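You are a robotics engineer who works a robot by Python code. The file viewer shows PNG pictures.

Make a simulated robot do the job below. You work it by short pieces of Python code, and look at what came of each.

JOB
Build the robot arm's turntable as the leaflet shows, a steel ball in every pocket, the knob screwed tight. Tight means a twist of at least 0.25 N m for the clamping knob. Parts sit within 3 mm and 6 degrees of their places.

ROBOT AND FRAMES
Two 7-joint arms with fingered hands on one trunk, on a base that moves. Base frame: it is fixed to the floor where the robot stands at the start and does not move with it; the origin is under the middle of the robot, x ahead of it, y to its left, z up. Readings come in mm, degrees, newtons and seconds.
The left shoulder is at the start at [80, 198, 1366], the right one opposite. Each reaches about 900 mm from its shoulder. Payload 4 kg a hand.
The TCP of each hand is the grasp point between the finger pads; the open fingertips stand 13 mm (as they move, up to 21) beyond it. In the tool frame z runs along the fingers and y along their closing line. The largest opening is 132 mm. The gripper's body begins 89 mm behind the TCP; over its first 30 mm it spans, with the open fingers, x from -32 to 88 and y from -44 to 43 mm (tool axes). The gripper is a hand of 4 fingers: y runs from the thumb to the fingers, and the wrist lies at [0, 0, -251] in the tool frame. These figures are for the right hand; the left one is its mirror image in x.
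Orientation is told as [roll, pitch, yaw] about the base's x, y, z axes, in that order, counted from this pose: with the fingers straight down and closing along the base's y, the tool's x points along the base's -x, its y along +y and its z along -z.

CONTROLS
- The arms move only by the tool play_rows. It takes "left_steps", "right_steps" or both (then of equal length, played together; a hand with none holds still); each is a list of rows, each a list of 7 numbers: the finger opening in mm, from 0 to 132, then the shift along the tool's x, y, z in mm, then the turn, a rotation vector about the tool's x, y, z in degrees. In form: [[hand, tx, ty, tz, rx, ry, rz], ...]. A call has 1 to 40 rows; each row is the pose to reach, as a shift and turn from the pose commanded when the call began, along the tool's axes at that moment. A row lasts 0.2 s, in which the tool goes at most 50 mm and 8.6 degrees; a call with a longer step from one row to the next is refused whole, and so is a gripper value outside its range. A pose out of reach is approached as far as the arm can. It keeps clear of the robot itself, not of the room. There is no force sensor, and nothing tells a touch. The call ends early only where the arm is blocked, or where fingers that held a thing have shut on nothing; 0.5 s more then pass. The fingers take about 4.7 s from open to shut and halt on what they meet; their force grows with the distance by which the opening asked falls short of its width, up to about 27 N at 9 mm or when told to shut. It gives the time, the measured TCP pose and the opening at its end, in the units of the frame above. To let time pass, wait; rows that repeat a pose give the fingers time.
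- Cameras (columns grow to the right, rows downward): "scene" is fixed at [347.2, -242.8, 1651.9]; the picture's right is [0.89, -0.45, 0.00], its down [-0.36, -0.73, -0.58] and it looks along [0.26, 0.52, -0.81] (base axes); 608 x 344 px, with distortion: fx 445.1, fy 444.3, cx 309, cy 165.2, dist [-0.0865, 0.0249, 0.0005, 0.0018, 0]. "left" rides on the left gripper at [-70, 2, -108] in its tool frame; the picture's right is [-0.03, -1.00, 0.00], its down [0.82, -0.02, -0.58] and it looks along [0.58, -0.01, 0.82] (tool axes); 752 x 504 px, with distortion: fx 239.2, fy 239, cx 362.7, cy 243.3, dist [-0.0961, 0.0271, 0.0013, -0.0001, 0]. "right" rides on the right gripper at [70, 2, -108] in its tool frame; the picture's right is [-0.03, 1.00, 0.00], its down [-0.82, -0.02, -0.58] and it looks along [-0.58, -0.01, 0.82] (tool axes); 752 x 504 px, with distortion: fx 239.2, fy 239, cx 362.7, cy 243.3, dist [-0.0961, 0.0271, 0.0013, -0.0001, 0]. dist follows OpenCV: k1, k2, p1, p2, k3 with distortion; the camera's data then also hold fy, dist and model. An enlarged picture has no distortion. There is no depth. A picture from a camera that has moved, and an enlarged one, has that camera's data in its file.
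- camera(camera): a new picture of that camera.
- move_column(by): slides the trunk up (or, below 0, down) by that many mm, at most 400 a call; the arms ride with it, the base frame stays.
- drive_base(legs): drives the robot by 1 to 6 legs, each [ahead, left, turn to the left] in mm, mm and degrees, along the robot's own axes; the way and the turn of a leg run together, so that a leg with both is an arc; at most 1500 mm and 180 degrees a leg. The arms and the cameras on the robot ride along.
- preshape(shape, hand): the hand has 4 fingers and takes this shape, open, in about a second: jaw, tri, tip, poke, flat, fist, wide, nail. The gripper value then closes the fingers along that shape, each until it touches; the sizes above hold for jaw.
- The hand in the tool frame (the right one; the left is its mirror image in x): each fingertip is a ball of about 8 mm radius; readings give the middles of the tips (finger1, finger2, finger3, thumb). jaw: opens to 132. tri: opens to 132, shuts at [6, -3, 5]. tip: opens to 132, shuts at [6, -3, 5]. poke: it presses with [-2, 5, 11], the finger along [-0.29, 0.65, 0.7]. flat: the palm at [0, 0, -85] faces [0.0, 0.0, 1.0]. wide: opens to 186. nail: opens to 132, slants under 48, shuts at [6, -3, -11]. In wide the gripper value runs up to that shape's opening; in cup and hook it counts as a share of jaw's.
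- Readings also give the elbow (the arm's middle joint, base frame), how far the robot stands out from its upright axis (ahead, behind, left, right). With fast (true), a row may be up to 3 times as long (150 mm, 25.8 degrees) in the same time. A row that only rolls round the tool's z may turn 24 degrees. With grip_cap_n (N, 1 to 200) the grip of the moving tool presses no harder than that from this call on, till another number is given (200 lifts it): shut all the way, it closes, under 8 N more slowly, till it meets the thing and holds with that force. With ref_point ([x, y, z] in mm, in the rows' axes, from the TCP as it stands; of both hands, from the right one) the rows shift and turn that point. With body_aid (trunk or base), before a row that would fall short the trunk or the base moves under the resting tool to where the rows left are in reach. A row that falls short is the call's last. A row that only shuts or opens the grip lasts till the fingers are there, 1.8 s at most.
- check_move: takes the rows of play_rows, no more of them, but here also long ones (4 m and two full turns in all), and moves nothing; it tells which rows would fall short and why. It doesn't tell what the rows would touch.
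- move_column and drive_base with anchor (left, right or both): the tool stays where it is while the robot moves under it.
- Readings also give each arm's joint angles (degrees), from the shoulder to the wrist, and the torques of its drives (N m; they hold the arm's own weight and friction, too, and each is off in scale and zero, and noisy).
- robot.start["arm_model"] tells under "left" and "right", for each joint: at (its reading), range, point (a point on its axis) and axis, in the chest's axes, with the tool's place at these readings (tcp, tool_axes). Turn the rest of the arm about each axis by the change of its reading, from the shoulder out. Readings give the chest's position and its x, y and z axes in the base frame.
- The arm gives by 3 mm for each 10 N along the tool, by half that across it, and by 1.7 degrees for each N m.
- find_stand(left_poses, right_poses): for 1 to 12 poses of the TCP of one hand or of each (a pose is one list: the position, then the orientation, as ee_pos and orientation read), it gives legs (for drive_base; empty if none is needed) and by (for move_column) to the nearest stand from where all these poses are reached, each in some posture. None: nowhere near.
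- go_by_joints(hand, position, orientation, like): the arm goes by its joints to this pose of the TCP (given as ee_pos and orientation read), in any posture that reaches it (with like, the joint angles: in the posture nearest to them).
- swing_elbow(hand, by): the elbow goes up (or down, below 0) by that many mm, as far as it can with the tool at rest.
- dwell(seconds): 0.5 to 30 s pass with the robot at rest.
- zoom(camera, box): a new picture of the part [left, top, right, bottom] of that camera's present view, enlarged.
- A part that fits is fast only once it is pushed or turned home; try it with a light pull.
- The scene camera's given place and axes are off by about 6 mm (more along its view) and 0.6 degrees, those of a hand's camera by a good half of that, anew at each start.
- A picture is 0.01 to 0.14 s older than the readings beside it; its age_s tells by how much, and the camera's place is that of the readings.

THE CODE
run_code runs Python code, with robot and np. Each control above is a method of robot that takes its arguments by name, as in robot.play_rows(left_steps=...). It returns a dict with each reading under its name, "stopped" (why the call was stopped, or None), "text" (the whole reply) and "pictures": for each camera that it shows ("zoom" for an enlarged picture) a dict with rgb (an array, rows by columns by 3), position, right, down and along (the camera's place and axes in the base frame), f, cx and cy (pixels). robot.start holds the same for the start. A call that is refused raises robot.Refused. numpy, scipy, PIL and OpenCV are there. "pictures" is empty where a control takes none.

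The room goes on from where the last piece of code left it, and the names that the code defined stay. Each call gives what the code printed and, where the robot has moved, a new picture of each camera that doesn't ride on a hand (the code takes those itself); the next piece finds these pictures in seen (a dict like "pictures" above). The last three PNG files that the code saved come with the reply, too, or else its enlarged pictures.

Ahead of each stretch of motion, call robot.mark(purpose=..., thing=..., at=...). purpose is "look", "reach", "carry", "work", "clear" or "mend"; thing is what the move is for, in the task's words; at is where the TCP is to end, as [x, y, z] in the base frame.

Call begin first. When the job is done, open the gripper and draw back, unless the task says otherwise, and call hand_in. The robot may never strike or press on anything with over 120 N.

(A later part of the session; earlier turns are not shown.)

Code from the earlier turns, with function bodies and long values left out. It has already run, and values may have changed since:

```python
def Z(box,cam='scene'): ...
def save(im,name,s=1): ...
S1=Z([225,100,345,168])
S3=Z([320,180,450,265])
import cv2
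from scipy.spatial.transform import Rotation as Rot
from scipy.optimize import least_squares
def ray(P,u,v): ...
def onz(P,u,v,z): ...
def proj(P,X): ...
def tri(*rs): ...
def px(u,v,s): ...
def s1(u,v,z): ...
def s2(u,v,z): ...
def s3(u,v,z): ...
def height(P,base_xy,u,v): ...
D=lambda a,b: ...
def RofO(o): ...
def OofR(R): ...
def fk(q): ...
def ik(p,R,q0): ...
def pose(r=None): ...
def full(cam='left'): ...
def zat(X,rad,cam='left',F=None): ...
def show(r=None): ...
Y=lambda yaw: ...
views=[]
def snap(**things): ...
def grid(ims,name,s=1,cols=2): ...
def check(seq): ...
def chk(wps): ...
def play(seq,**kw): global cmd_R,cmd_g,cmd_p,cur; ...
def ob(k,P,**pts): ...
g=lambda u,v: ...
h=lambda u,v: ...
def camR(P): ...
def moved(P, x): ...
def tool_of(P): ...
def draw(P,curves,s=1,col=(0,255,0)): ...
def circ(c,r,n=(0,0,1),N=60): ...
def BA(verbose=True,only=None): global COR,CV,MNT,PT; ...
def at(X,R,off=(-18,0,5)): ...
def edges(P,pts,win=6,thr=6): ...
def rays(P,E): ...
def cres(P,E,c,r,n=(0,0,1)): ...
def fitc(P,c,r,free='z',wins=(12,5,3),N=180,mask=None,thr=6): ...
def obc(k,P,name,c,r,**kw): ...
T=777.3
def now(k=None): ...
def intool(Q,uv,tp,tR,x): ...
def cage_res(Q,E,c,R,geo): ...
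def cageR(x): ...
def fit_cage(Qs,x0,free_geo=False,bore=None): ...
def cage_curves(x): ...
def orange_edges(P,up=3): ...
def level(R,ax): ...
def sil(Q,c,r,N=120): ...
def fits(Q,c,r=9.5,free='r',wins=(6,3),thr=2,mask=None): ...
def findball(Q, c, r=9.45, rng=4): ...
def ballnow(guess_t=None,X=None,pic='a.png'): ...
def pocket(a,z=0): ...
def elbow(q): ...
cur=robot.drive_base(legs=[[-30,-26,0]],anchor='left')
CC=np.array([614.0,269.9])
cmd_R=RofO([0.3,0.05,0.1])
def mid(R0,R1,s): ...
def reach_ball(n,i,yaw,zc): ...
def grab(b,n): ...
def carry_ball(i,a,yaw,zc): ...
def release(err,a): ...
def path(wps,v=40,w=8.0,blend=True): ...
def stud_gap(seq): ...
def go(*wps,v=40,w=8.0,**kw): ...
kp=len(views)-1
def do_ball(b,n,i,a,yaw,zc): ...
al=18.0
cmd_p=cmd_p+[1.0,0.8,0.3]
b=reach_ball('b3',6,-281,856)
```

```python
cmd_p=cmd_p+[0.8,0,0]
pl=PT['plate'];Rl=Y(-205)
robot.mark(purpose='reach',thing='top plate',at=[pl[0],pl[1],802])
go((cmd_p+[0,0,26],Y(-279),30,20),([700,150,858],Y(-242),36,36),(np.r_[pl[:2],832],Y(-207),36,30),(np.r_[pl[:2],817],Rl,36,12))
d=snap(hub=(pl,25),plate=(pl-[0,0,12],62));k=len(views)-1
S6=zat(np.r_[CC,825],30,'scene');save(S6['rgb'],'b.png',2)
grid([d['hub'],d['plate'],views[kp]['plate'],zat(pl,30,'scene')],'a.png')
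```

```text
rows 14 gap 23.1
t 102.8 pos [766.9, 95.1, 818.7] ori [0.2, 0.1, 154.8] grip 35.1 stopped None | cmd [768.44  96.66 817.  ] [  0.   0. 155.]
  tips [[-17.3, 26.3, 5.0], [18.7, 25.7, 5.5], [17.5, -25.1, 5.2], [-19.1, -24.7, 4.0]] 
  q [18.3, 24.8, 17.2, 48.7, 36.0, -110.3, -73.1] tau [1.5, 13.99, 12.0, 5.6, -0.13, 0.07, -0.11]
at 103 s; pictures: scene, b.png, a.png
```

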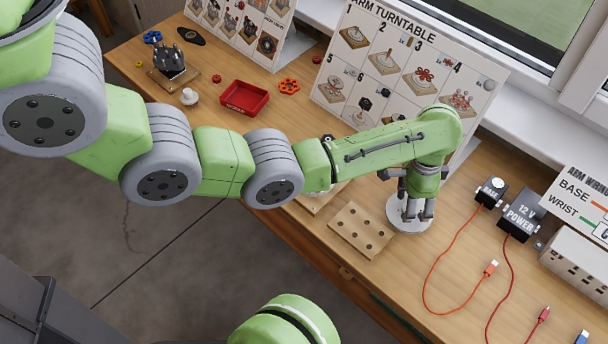

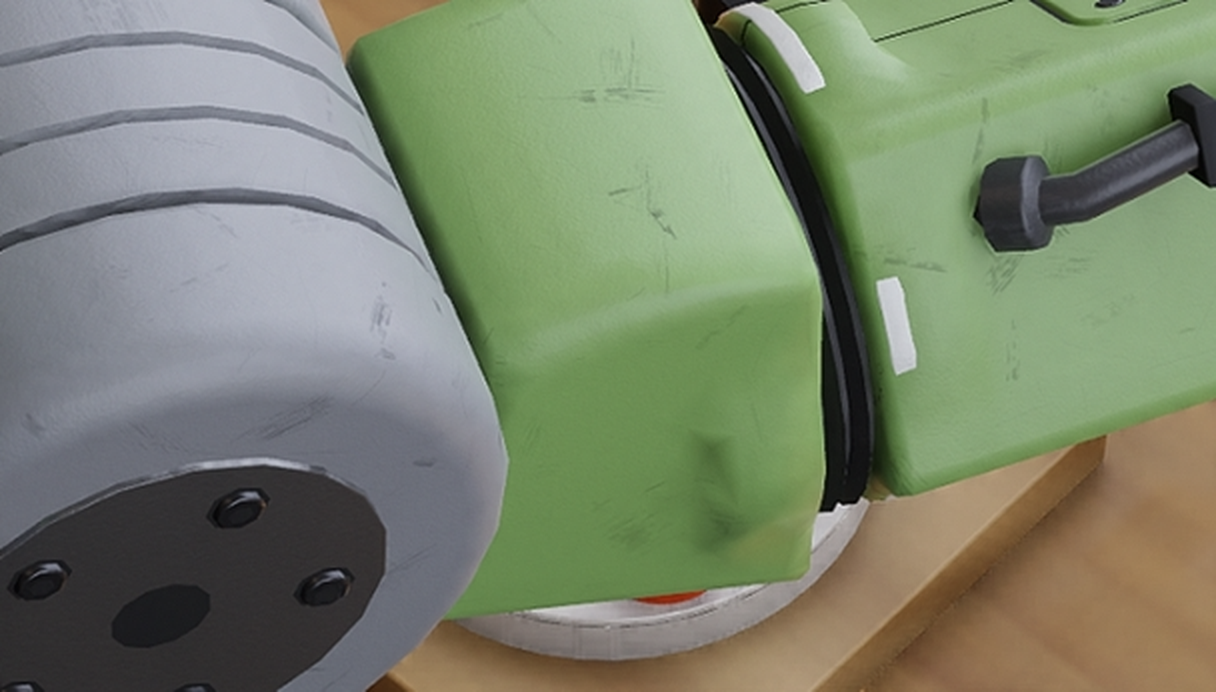

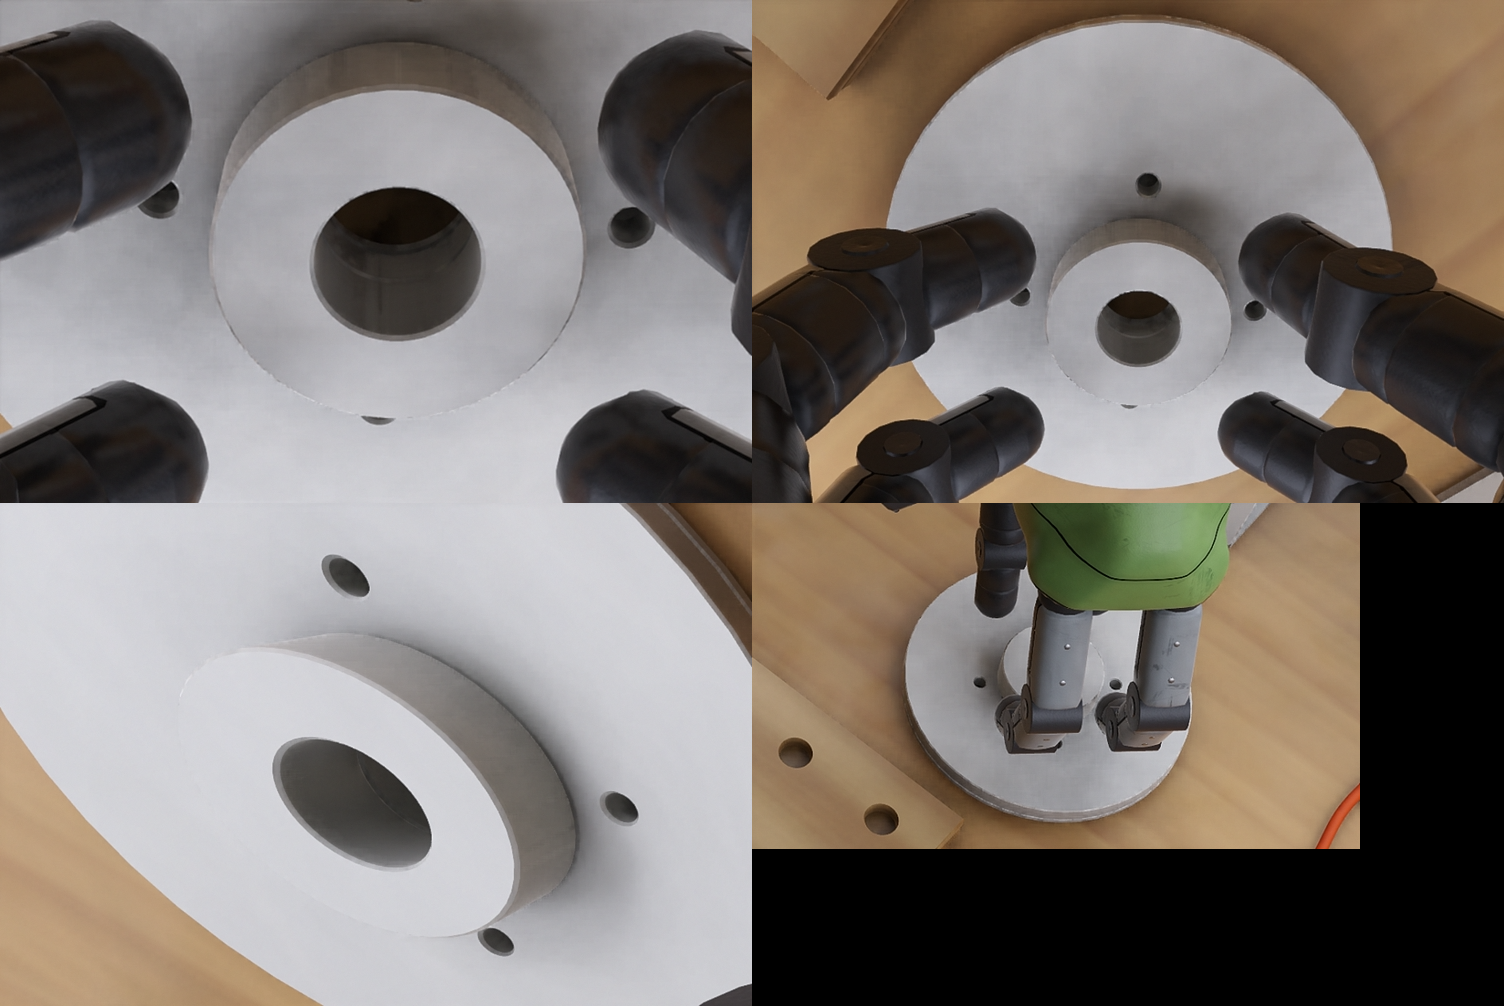

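```python
Q=moved(d['hub'],MNT)
print(obc(k,d['hub'],'plate',onz(Q,398,265,799),9,wins=(4,2))[:2])
Qp=moved(views[kp]['plate'],MNT);print(obc(kp,views[kp]['plate'],'plate',onz(Qp,*g(355,805),799),9,wins=(4,2))[:2])
ob(k,d['plate'],h1=g(1148.5,185));ob(k,d['hub'],h4=(631,227));ob(kp,views[kp]['plate'],h2=g(346,576),h1=g(619,807),h4=g(496,941))
ob('s',S3,h1=px(709,244,2),h2=px(812,328,2))
Qb=moved(views[kp]['ball'],MNT);ob(kp,views[kp]['ball'],b4=tuple(proj(Qb,findball(Qb,PT['b4'])[0])))
BA(only=['race','stud','plate','h1','h2','h4','knob'])
tp,tR=now();pl=PT['plate'];print(tp,'hub in tool',tR.T@(pl-tp),'hole angle',np.degrees(np.arctan2(*(PT['h1']-pl)[1::-1])))
print('base angle',np.degrees(np.arctan2(*(PT['A']-PT['B'])[1::-1])))
Q=moved(d['plate'],COR[k]);c,r_,E=fitc(Q,np.r_[pl[:2],PT['h1'][2]],53.6,'r',wins=(4,2));print(c,r_)
Q2=moved(d['hub'],COR[k]);print(fitc(Q2,pl,18.8,'r',wins=(4,2))[:2],fitc(Q2,pl,9,'r',wins=(3,2))[:2])
save(draw(Q,[circ(c,r_),circ(pl,9),circ(pl,18.8),circ(np.r_[pl[:2],T],54)],1.5),'a.png')
```

```text
(array([769.87,  97.43, 799.  ]), np.float64(8.852790969025763))
(array([767.92,  98.69, 799.  ]), np.float64(8.781225598241738))
mount [-1.46  2.15  1.58  0.22  0.25  0.17] +- [0.27 0.51 0.68 0.09 0.09 0.07] rms 0.5179544870642261
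0 [-1.03 -0.52 -0.1   0.06 -0.05  0.06]
1 [-0.24 -0.13 -1.33 -0.03  0.01  0.04]
s [ 2.61  0.26 -1.   -0.09 -0.02  0.27]
r [-0.37 -1.67 -2.78 -0.    0.13 -0.05]
2 [-0.53 -0.26 -0.32 -0.05 -0.01  0.02]
3 [-0.68  0.21 -0.39 -0.08 -0.04  0.02]
5 [ 0.47 -1.06 -0.29 -0.07 -0.04 -0.06]
7 [ 0.13 -0.67 -0.2  -0.02 -0.04  0.04]
8 [ 0.77  0.41 -0.21 -0.04  0.01  0.  ]
13 [ 0.53 -0.08  0.31  0.01  0.04 -0.08]
16 [ 0.9  -0.24 -1.09 -0.1   0.03  0.02]
44 [-1.03  0.27 -0.81 -0.07 -0.01 -0.05]
28 [-0.79 -0.92 -1.12 -0.06 -0.06 -0.05]
race [614.62 269.08 810.42] [0.25 0.34 0.99]
stud [614.61 269.09 855.54] [0.25 0.33 0.9 ]
plate [769.04  96.56 799.46] [0.57 0.33 1.1 ]
h1 [746.48 108.41 787.22] [0.51 0.32 1.16]
h2 [757.13  73.86 787.2 ] [0.65 0.35 1.16]
h4 [781.39 119.18 786.9 ] [0.78 0.35 1.29]
knob [700.62 355.38 793.33] [0.43 0.64 1.13]
[767.03  96.44 817.36] hub in tool [ 1.76 -1.03 17.9 ] hole angle 152.28600792029604
base angle 65.05849536035673
[769.14  96.57 787.22] 53.85220617616242
(array([769.11,  96.47, 799.46]), np.float64(18.689238050268102)) (array([769.08,  96.47, 799.46]), np.float64(8.909661961243442))
at 103 s; pictures: a.png
```

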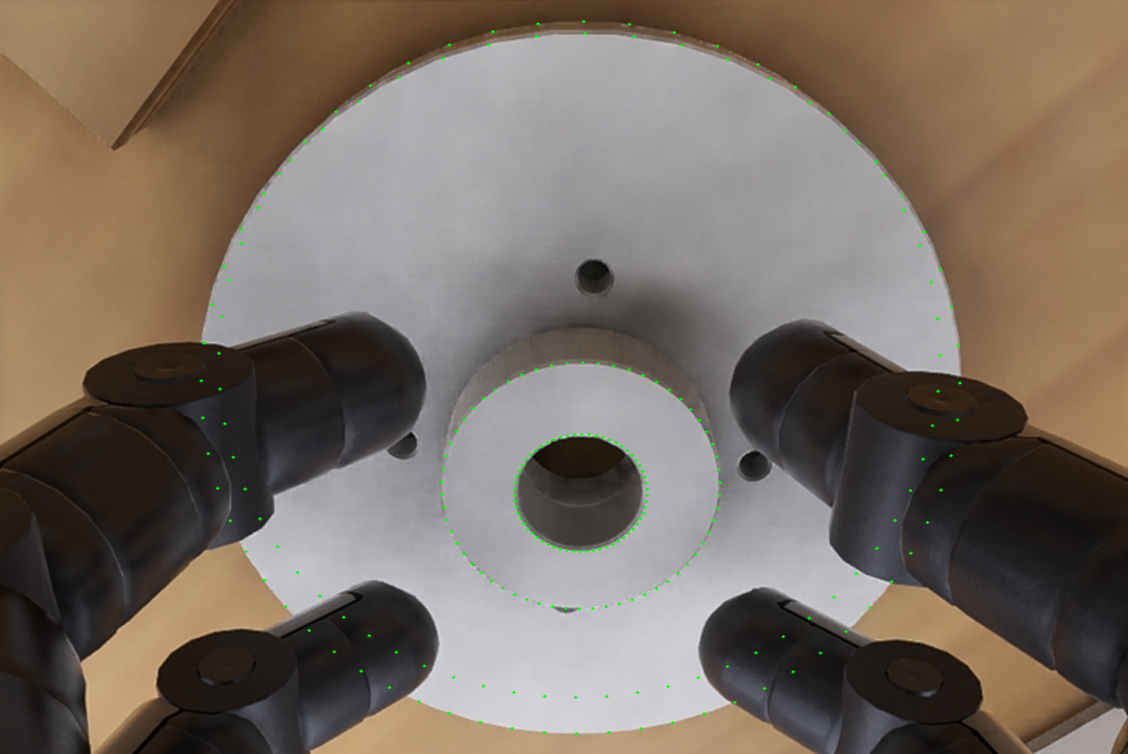

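```python
CC=PT['race'][:2].copy()
pg=cmd_p+np.r_[pl[:2]-tp[:2],801.3-tp[2]]+cmd_R@[0.2,0,0]
seq=path([(pg,cmd_R,36,7)]);play(seq+[(14,pg,cmd_R)],grip_cap_n=6);show()
def plate_fit(Qs,x0,wins=(12,5,2.5)):
    x=np.array(x0,float)
    def parts(x):
        n=Rot.from_rotvec([x[3],x[4],0],degrees=True).apply([0,0,1]);return n,[(x[:3],8.9),(x[:3],18.7),(x[:3]-12.25*n,53.85)]
    for w in wins:
        n,ps=parts(x);Es=[[edges(Q,circ(c,r,n,120),w if Q['f']>1000 else max(2,w/2),5) for c,r in ps] for Q in Qs]
        def f(x):
            n,ps=parts(x);return np.concatenate([cres(Q,E,c,r,n) for Q,EE in zip(Qs,Es) for E,(c,r) in zip(EE,ps) if len(E)])
        for fs in (.4,.1): s=least_squares(f,x,loss='cauchy',f_scale=fs);x=s.x
    n,ps=parts(x);print('plate',x,(np.abs(s.fun)<.2).sum(),len(s.fun));return x,n,[circ(c,r,n) for c,r in ps]
def platenow(gt):
    d=snap(hub=(cmd_p-[0,0,3],25),plate=(cmd_p-[0,0,15],62));tp,tR=tool_of(d['hub']);Qs=[moved(d[n],MNT) for n in ('hub','plate')]
    x,n,cv=plate_fit(Qs,[*(tp+tR@gt),0,0]);print('hub in tool',tR.T@(x[:3]-tp),'axis',np.degrees(tR.T@n)[:2])
    return tR.T@(x[:3]-tp),tR.T@n,[draw(Q,cv) for Q in Qs]
ht,ax,im1=platenow([0,0,2.5])
robot.mark(purpose='carry',thing='top plate',at=[CC[0],CC[1],849])
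go((cmd_p+[0,0,9],cmd_R,14,5))
ht,ax,im2=platenow(ht+[0,0,1]);grid(im1+im2,'a.png')
```

```text
t 104.9 pos [771.0, 95.3, 802.5] ori [0.1, 0.2, 154.7] grip 24.0 stopped None | cmd [770.64  96.69 800.94] [  0.   0. 155.]
  tips [[-18.6, 17.7, 4.1], [17.9, 15.7, 2.4], [18.1, -15.6, 2.9], [-19.9, -18.1, 4.4]] 
  q [18.3, 27.2, 14.3, 46.1, 33.7, -105.8, -75.4] tau [1.14, 13.44, 10.7, 4.24, -0.12, 0.04, -0.05]
plate [769.91  96.34 799.1    0.13  -0.01] 395 416
hub in tool [-0.81  0.11  2.89] axis [0.21 0.22]
rows 4 gap 172.3
t 106.2 pos [770.2, 95.7, 809.6] ori [0.2, 0.2, 154.7] grip 23.3 stopped None | cmd [770.64  96.69 809.94] [  0.   0. 155.]
  tips [[-17.6, 17.2, 5.0], [18.0, 15.8, 4.0], [18.1, -16.1, 4.4], [-19.4, -18.6, 4.5]] 
  q [18.5, 26.3, 15.6, 47.0, 34.7, -107.7, -74.6] tau [1.15, 15.14, 12.31, 5.28, -0.08, 0.1, -0.08]
plate [769.13  98.86 805.28   0.1    0.17] 392 420
hub in tool [-0.74 -0.14  3.39] axis [0.26 0.21]
at 106 s; pictures: scene, a.png
```

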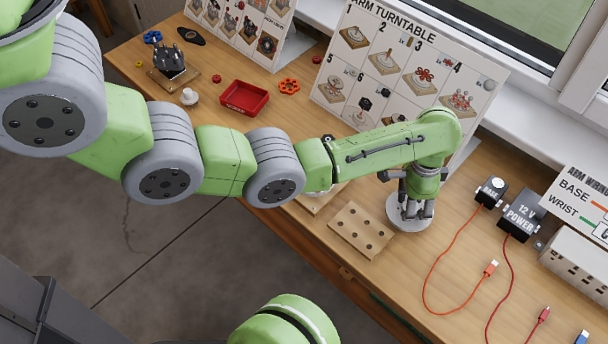

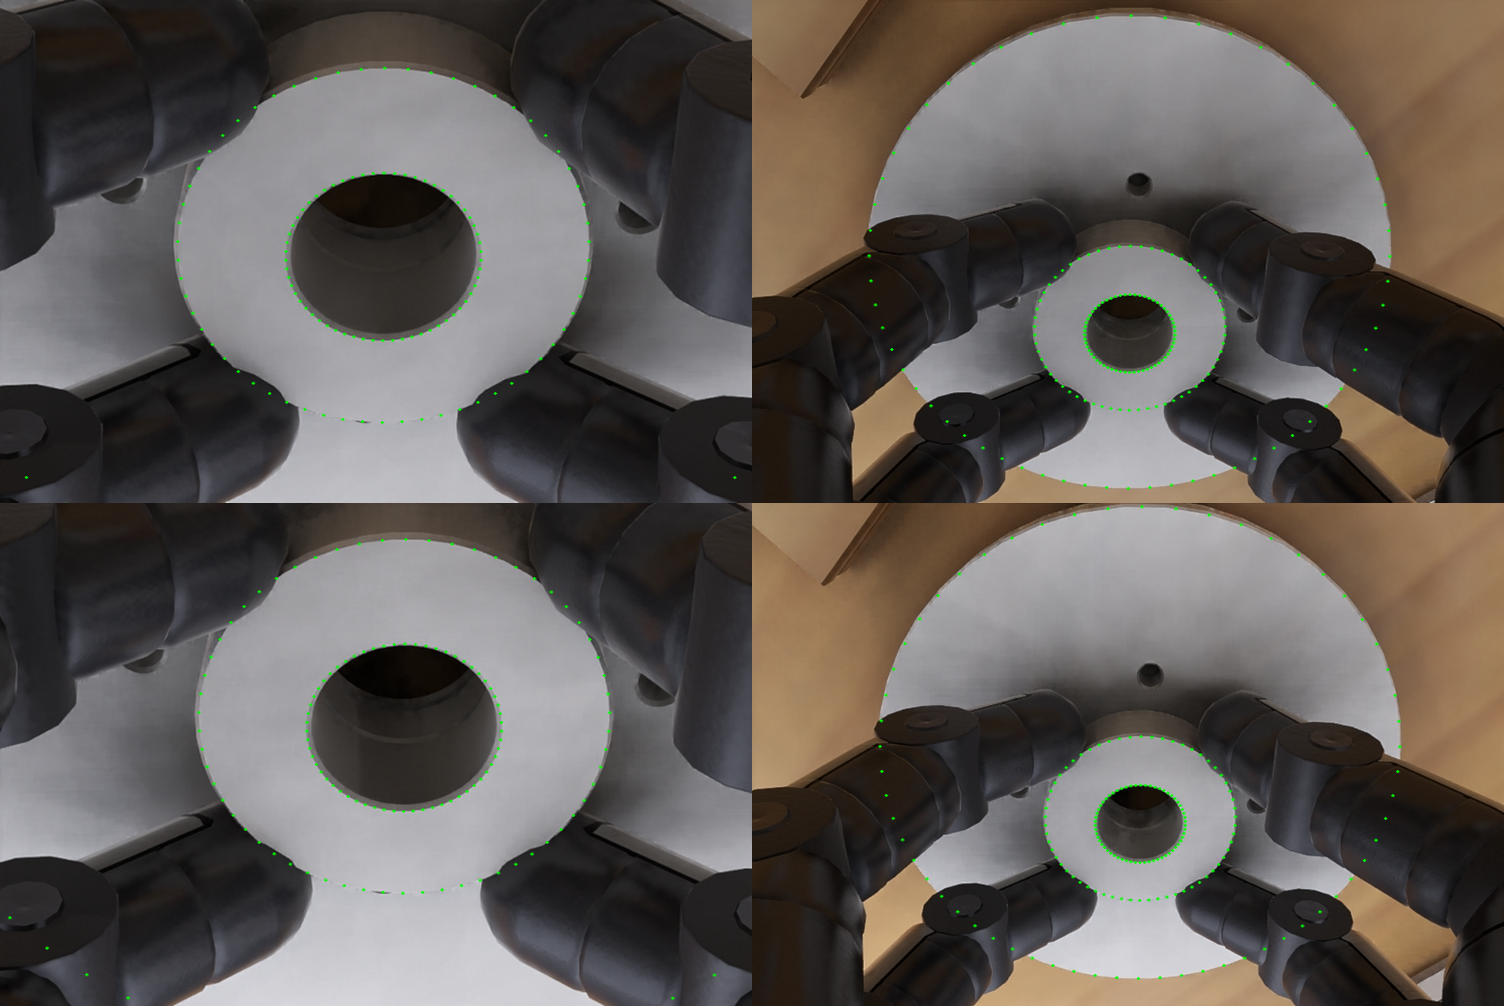

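```python
Rk=level(Y(-112.3),ax);ph=at(np.r_[CC,871.5],Rk,ht)+[0,0.7,0];print(ph)
go((cmd_p+[-6,6,28],Y(-201),14,16),([700,175,890],Y(-162),14,30),(ph+[3,-3,19],Rk,14,28),(ph+[0,0,13],Rk,14,8),(ph,Rk,14,6))
ht,ax,im2=platenow(ht);d=views[-1];k=len(views)-1
for n in 'BCD': d[n]=zat(PT[n],8)
S5=zat(PT['stud']-[0,0,10],75,'scene');save(S5['rgb'],'b.png',2)
grid(im2+[d['B'],d['C'],d['D'],d['full']],'a.png')
```

```text
[615.02 270.4  874.89]
rows 18 gap 12.3
t 110.2 pos [615.1, 269.4, 875.0] ori [0.4, 0.0, -112.5] grip 23.5 stopped None | cmd [615.02 270.4  874.89] [   0.21    0.26 -112.3 ]
  tips [[-18.2, 17.8, 3.6], [18.0, 15.8, 4.0], [17.3, -16.5, 3.6], [-19.0, -17.7, 4.0]] 
  q [42.6, -16.1, 48.9, 74.0, 51.0, -135.4, 10.5] tau [1.53, 7.27, 11.69, 5.87, -0.09, 0.13, -0.12]
plate [614.3  270.42 870.64  -0.26  -0.3 ] 372 405
hub in tool [-1.01 -0.12  2.54] axis [ 0.03 -0.05]
at 110 s; pictures: scene, b.png, a.png
```

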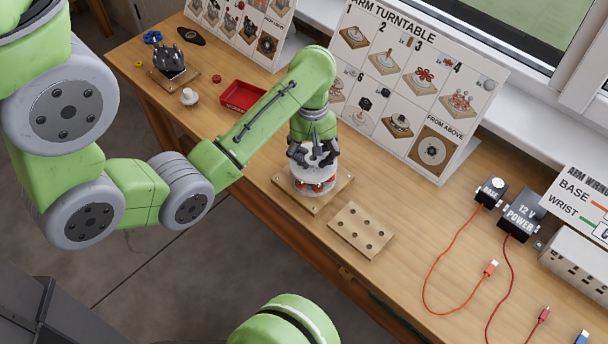

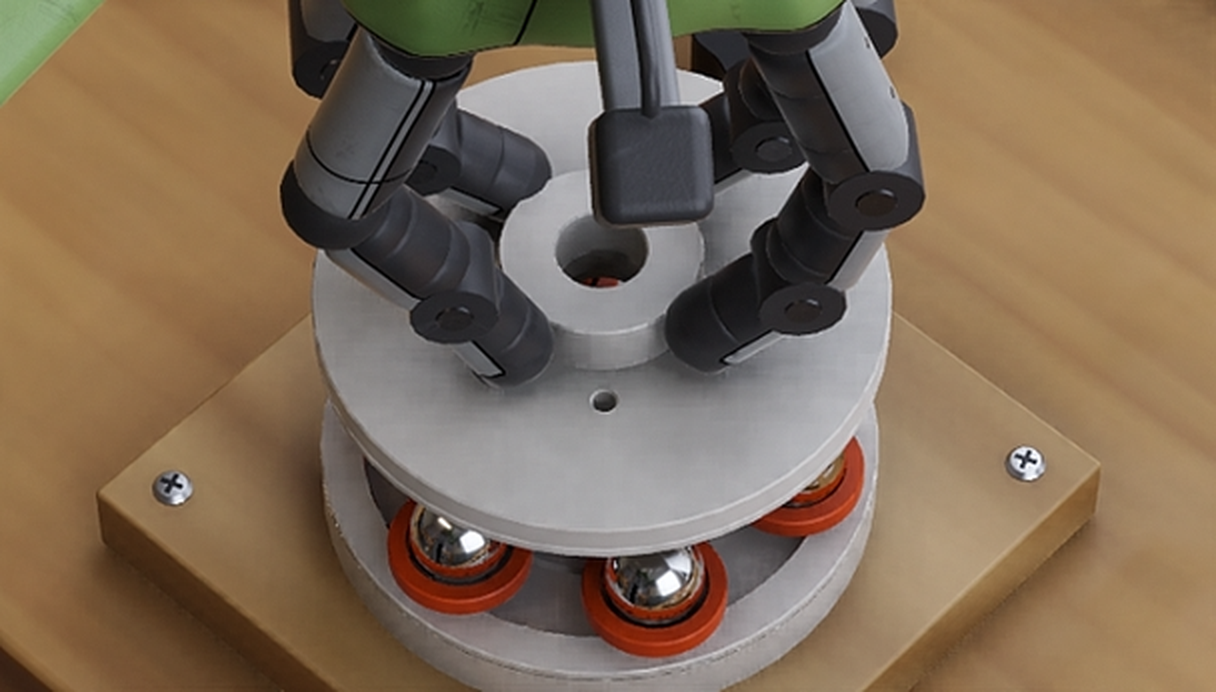

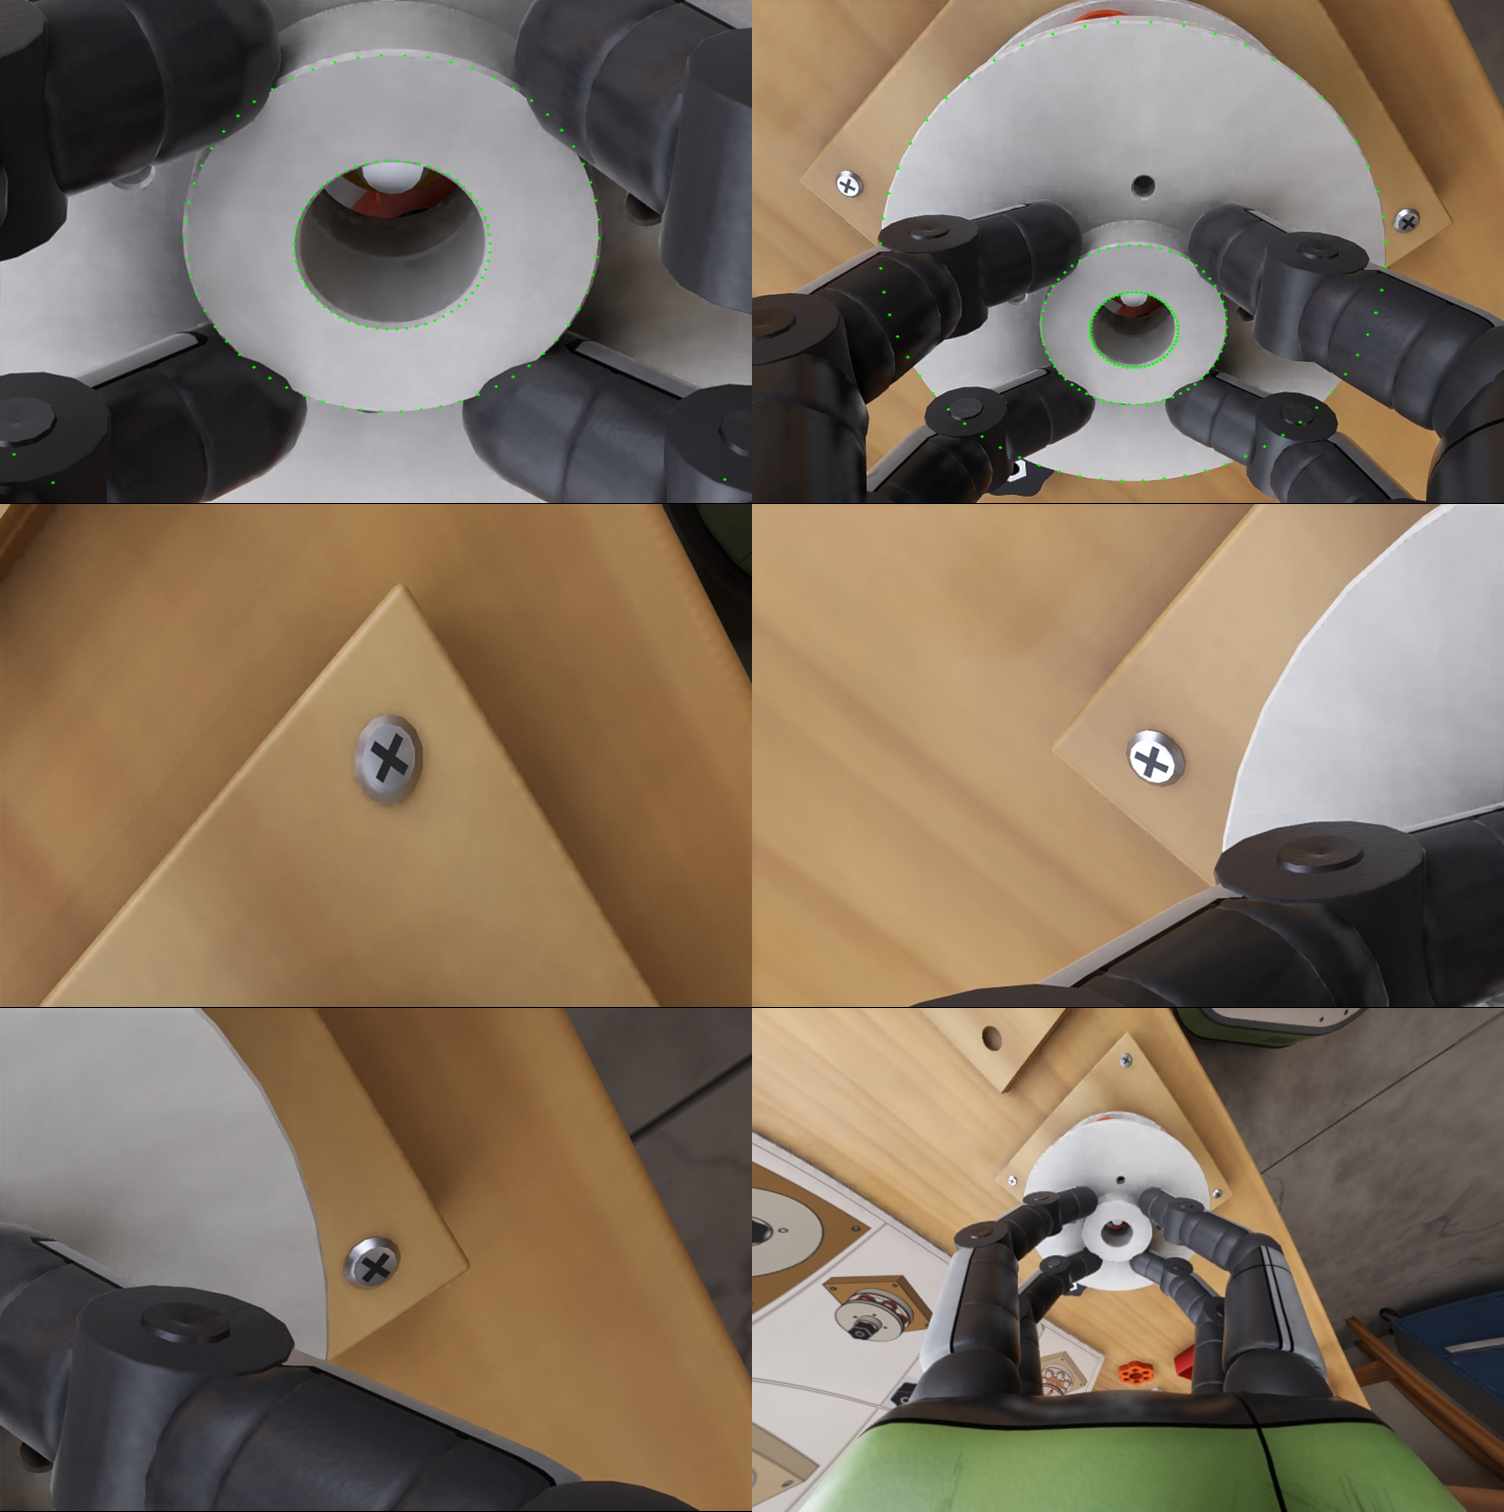

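```python
ob(k,d['B'],B=(390,758-504));ob(k,d['C'],C=(1151-752,762-504));ob(k,d['D'],D=(376,1267-1008))
print(obc(k,d['hub'],'stud',onz(moved(d['hub'],MNT),393,168,855.5),3.1,wins=(3,2),mask=lambda E:E[:,1]>170)[:2])
BA(only=['race','stud','knob'])
x,n,cv=plate_fit([moved(d['hub'],COR[k]),moved(d['plate'],COR[k])],[614.6,269.3,871.3,0,0])
Qs=moved(S5,COR['s']);x2,n2,cv=plate_fit([Qs],x,wins=(3,2))
save(draw(Qs,cv,2),'a.png')
```

```text
(array([614.05, 270.18, 855.5 ]), np.float64(3.022685789799324))
mount [-1.45  2.25  1.64  0.26  0.23  0.17] +- [0.26 0.51 0.68 0.09 0.08 0.07] rms 0.518421780780161
0 [-1.03 -0.46 -0.06  0.06 -0.05  0.05]
1 [-0.21 -0.05 -1.38 -0.04  0.01  0.04]
s [ 2.43 -0.01 -1.24 -0.1  -0.02  0.28]
r [-0.32 -1.75 -2.81 -0.01  0.13 -0.04]
2 [-0.53 -0.22 -0.33 -0.05 -0.01  0.02]
3 [-0.69  0.23 -0.38 -0.08 -0.04  0.02]
5 [ 0.5  -0.98 -0.34 -0.08 -0.04 -0.06]
7 [ 0.17 -0.61 -0.33 -0.04 -0.03  0.05]
8 [ 0.76  0.45 -0.21 -0.04  0.01  0.  ]
13 [ 0.54 -0.01  0.21  0.01  0.04 -0.07]
16 [ 0.85 -0.25 -1.13 -0.1   0.02  0.02]
44 [-0.95  0.27 -0.82 -0.07 -0.01 -0.05]
28 [-0.77 -0.88 -1.13 -0.06 -0.06 -0.05]
47 [-0.69 -0.65 -0.88 -0.01 -0.04 -0.05]
race [614.59 269.12 810.51] [0.24 0.32 0.97]
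stud [614.56 269.14 855.58] [0.23 0.31 0.88]
knob [700.62 355.39 793.47] [0.42 0.62 1.12]
plate [614.71 269.24 870.93  -0.3   -0.37] 376 408
plate [615.26 271.1  868.99  -0.3   -1.54] 143 200
at 110 s; pictures: a.png
```

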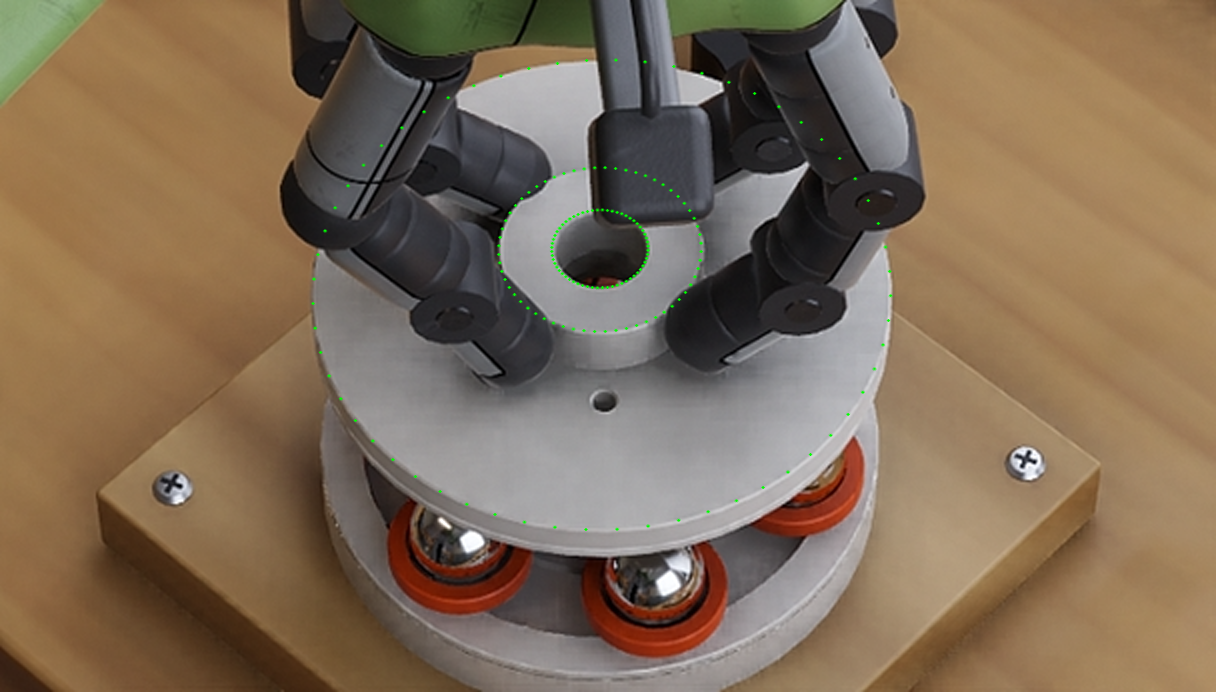

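```python
p0=cmd_p.copy();z0=cur['left_ee_pos'][2];GAP=-5
play([(14,p0+dp,cmd_R) for dp in np.array([[-.6,.2,-1],[-.7,.2,-3.5],[-.7,.2,-6.5],[-.7,.2,-10]])]);show()
ht,ax,im1=platenow(ht)
if z0-cur['left_ee_pos'][2]>7 and cur['left_joint torques'][3]>4.8:
    go((p0+[-.4,.1,-26.5],cmd_R,14,6))
    ht,ax,im2=platenow(ht)
S5=zat(PT['stud']-[0,0,25],75,'scene');save(S5['rgb'],'b.png',2);grid(im1+im2,'a.png')
```

```text
t 111.4 pos [614.5, 269.3, 863.6] ori [0.4, 0.0, -112.5] grip 23.5 stopped None | cmd [614.32 270.6  864.89] [   0.21    0.26 -112.3 ]
  tips [[-18.2, 17.8, 3.6], [18.0, 15.8, 4.0], [17.3, -16.5, 3.6], [-19.0, -17.7, 4.0]] 
  q [42.6, -15.9, 47.2, 74.2, 49.4, -133.2, 8.9] tau [1.06, 7.08, 11.44, 5.7, -0.08, 0.04, -0.12]
plate [613.42 268.32 861.13  -0.19  -0.4 ] 390 413
hub in tool [-0.95 -0.09  2.53] axis [-0.08 -0.08]
rows 5 gap 2.3
t 112.6 pos [614.5, 269.6, 848.7] ori [0.4, 0.0, -112.5] grip 23.4 stopped None | cmd [614.62 270.5  848.39] [   0.21    0.26 -112.3 ]
  tips [[-18.2, 17.8, 3.6], [18.0, 15.8, 4.0], [17.4, -17.0, 4.4], [-19.0, -17.7, 4.0]] 
  q [42.7, -14.8, 44.4, 73.7, 46.9, -129.4, 6.3] tau [0.75, 6.54, 10.62, 5.32, -0.09, 0.16, -0.13]
plate [613.97 269.91 844.88  -0.29  -0.01] 431 446
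hub in tool [-1.05  0.    2.48] axis [0.16 0.23]
at 113 s; pictures: scene, b.png, a.png
```

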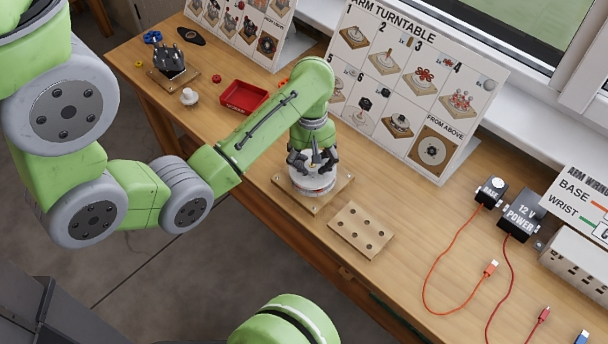

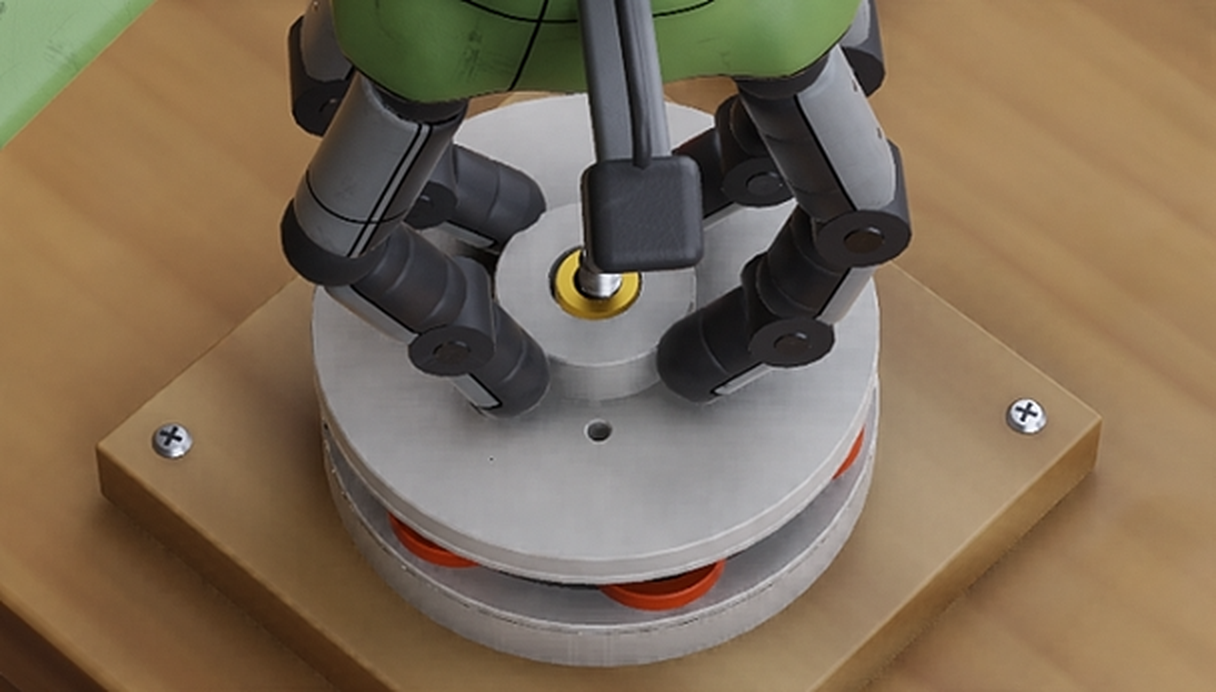

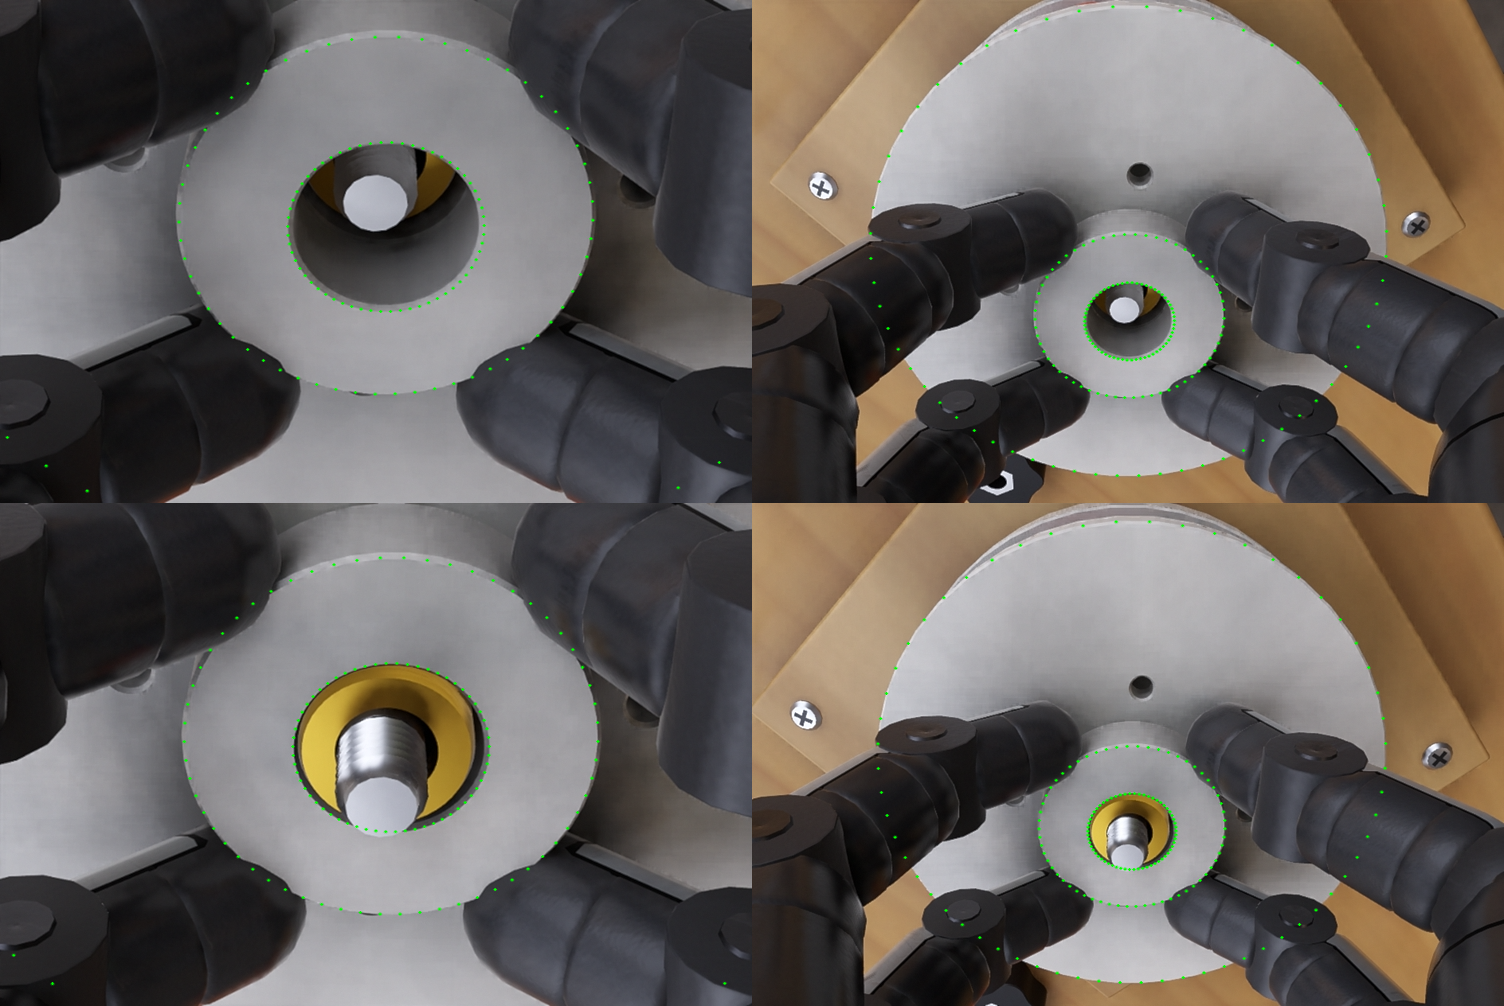

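```python
robot.mark(purpose='clear',thing='top plate',at=[CC[0],CC[1],880])
play([(40,cmd_p,cmd_R)]);show()
ht,ax,im2=platenow(ht)
kn=PT['knob'];Q=moved(views[1]['knob'],COR[1])
def ortho(Q,c,half=26,s=10,R=np.eye(3)):
    a=np.arange(-half,half,1/s);X,Yy=np.meshgrid(a,-a);uv=proj(Q,c+np.c_[X.ravel(),Yy.ravel(),0*X.ravel()]@R.T).astype(np.float32)
    return cv2.remap(Q['rgb'],uv[:,0].reshape(X.shape),uv[:,1].reshape(X.shape),cv2.INTER_CUBIC)
for uv in [(273,665),(365,650),(445,702),(470,850),(383,866),(274,772),(349,716),(395,735),(419,781),(395,809),(348,791),(324,745)]:
    v=onz(Q,*g(*uv),kn[2])-kn;print(round(np.degrees(np.arctan2(v[1],v[0]))%60,1),round(np.linalg.norm(v),1))
grid([ortho(Q,kn),ortho(moved(views[5]['knob'],COR[5]),kn),ortho(moved(S1,COR['s']),kn)],'a.png',cols=3);grid(im2,'b.png')
```

```text
t 114.1 pos [614.6, 270.0, 848.8] ori [0.4, 0.0, -112.5] grip 42.5 stopped None | cmd [614.62 270.5  848.39] [   0.21    0.26 -112.3 ]
  tips [[-18.4, 28.7, 4.8], [17.4, 25.1, 5.0], [18.4, -25.2, 5.3], [-18.8, -29.6, 6.0]] 
  q [42.7, -14.8, 44.5, 73.8, 46.9, -129.5, 6.4] tau [0.75, 6.43, 10.28, 4.68, 0.0, 0.24, -0.13]
plate [613.75 269.58 845.01  -0.35   0.14] 465 495
hub in tool [-1.05 -0.01  2.32] axis [0.24 0.34]
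34.3 18.0
40.4 18.0
59.8 18.7
38.9 18.4
43.0 17.8
34.5 17.6
6.4 7.3
6.8 7.2
7.3 7.6
7.1 7.5
6.3 7.5
8.1 7.6
at 115 s; pictures: scene, a.png, b.png
```

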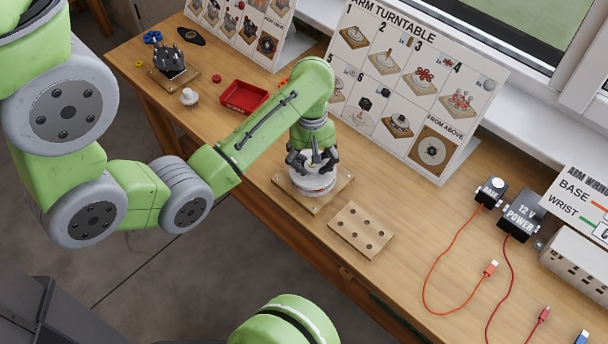

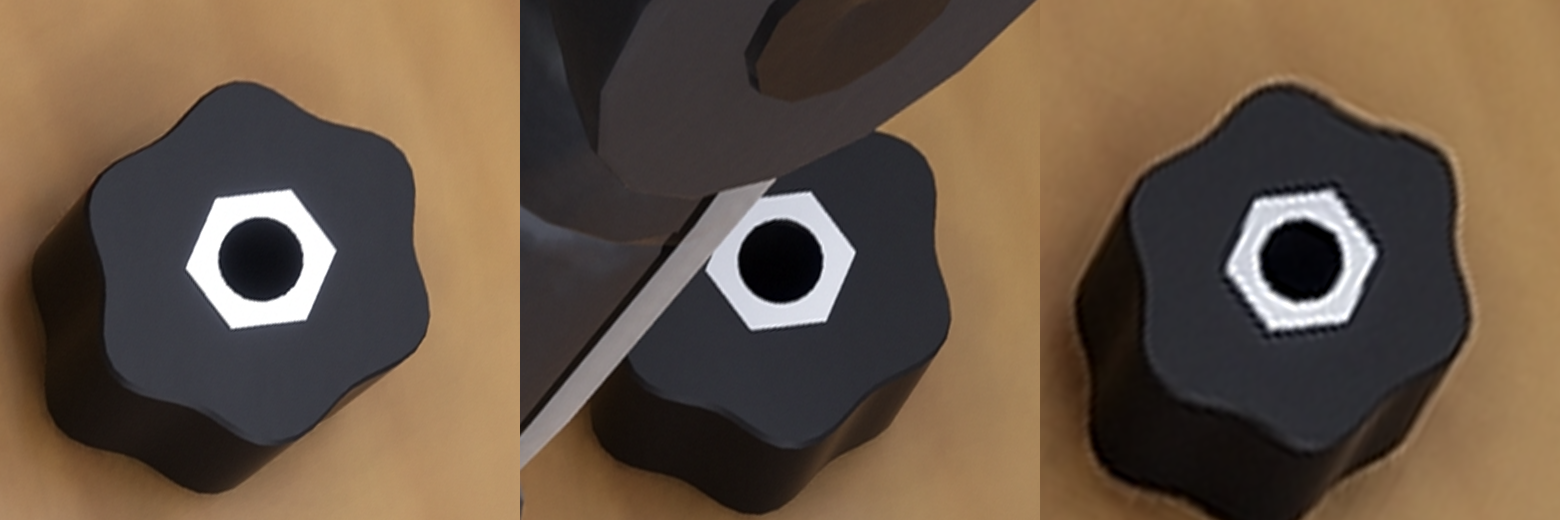

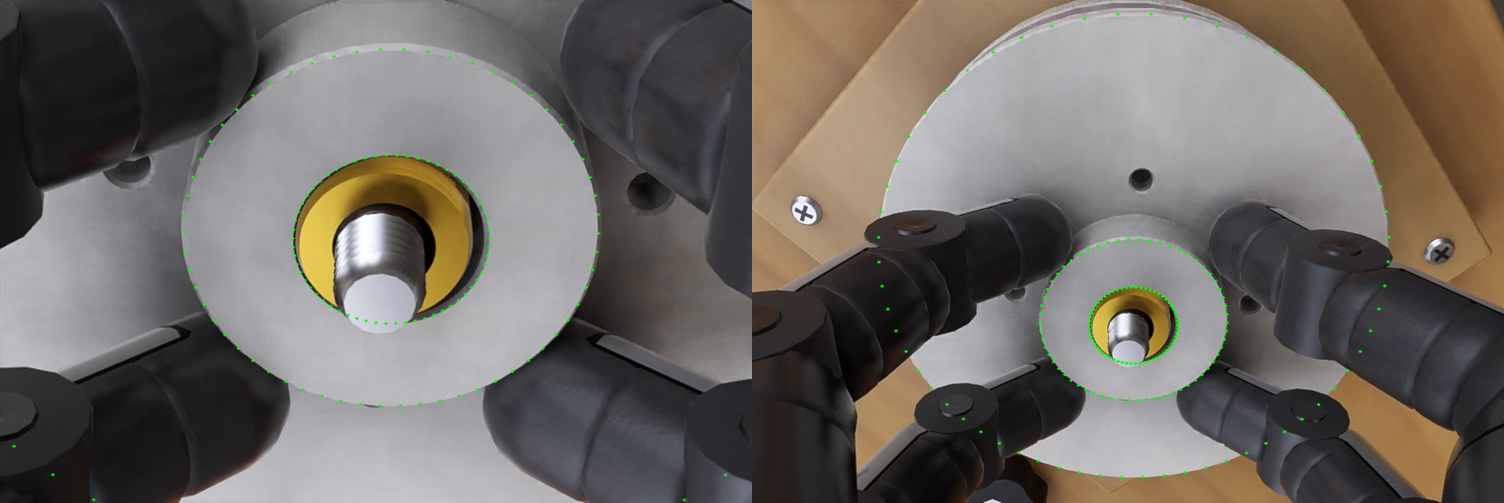

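```python
GAP=2
robot.mark(purpose='reach',thing='clamping knob',at=[kn[0],kn[1],794])
go((cmd_p+[0,0,31],Y(-110),38,16),([660,313,878],Y(-40),32,30),(np.r_[kn[:2],850],Y(25),32,30),(np.r_[kn[:2]+[0,.7],826],Y(37),32,20),(np.r_[kn[:2]+[0,.7],812],Y(37),32,10))
d=snap(knob=(kn,25));k=len(views)-1
def hexfit(Q,x0,wins=(14,5,2.5),free_z=True):
    x=np.array(x0,float)
    def pts(x):
        a=np.radians(x[3]+np.arange(7)*60);V=7.5*np.c_[np.cos(a),np.sin(a),0*a]
        return x[:3]+np.vstack([V[i]+np.outer(np.linspace(.15,.85,12),V[i+1]-V[i]) for i in range(6)])
    for w in wins:
        E=edges(Q,pts(x),w,8);E2=edges(Q,circ(x[:3],4.25),min(w,10),8)
        def f(x):
            dd=rays(Q,E);X=Q['position']+dd*((x[2]-Q['position'][2])/dd[:,2])[:,None]-x[:3];a=np.radians(x[3]+30+np.arange(6)*60)
            return np.r_[(X[:,:2]@np.array([np.cos(a),np.sin(a)])).max(1)-6.5,cres(Q,E2,x[:3],4.25),0 if free_z else 10*(x[2]-x0[2])]
        for fs in (.4,.1): s=least_squares(f,x,loss='cauchy',f_scale=fs);x=s.x
    return x,[pts(x),circ(x[:3],4.25,N=30)],(np.abs(s.fun)<.15).sum()
Q=moved(d['knob'],MNT);x,cv,m=hexfit(Q,[*kn,7],wins=(20,14,5,2.5));tp,tR=tool_of(d['knob']);print(x,m,tR.T@(x[:3]-tp))
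grid([draw(Q,cv),d['full']],'a.png');S6=zat(PT['stud']-[0,0,25],75,'scene');save(S6['rgb'],'b.png',2)
```

```text
rows 24 gap 6.1
t 120.2 pos [701.6, 356.2, 811.6] ori [-0.2, -0.2, 37.1] grip 32.5 stopped None | cmd [700.62 356.09 812.  ] [ 0.  0. 37.]
  tips [[-17.6, 23.8, 4.9], [17.6, 23.8, 5.3], [18.6, -23.0, 6.9], [-18.5, -23.4, 4.7]] 
  q [49.1, 10.4, 41.4, 35.6, 33.4, -105.4, 136.0] tau [1.05, 12.84, 12.5, 5.46, -0.12, 0.14, -0.13]
[700.53 356.71 793.14   6.79] 133 [ 0.16 -1.27 16.72]
at 120 s; pictures: scene, a.png, b.png
```

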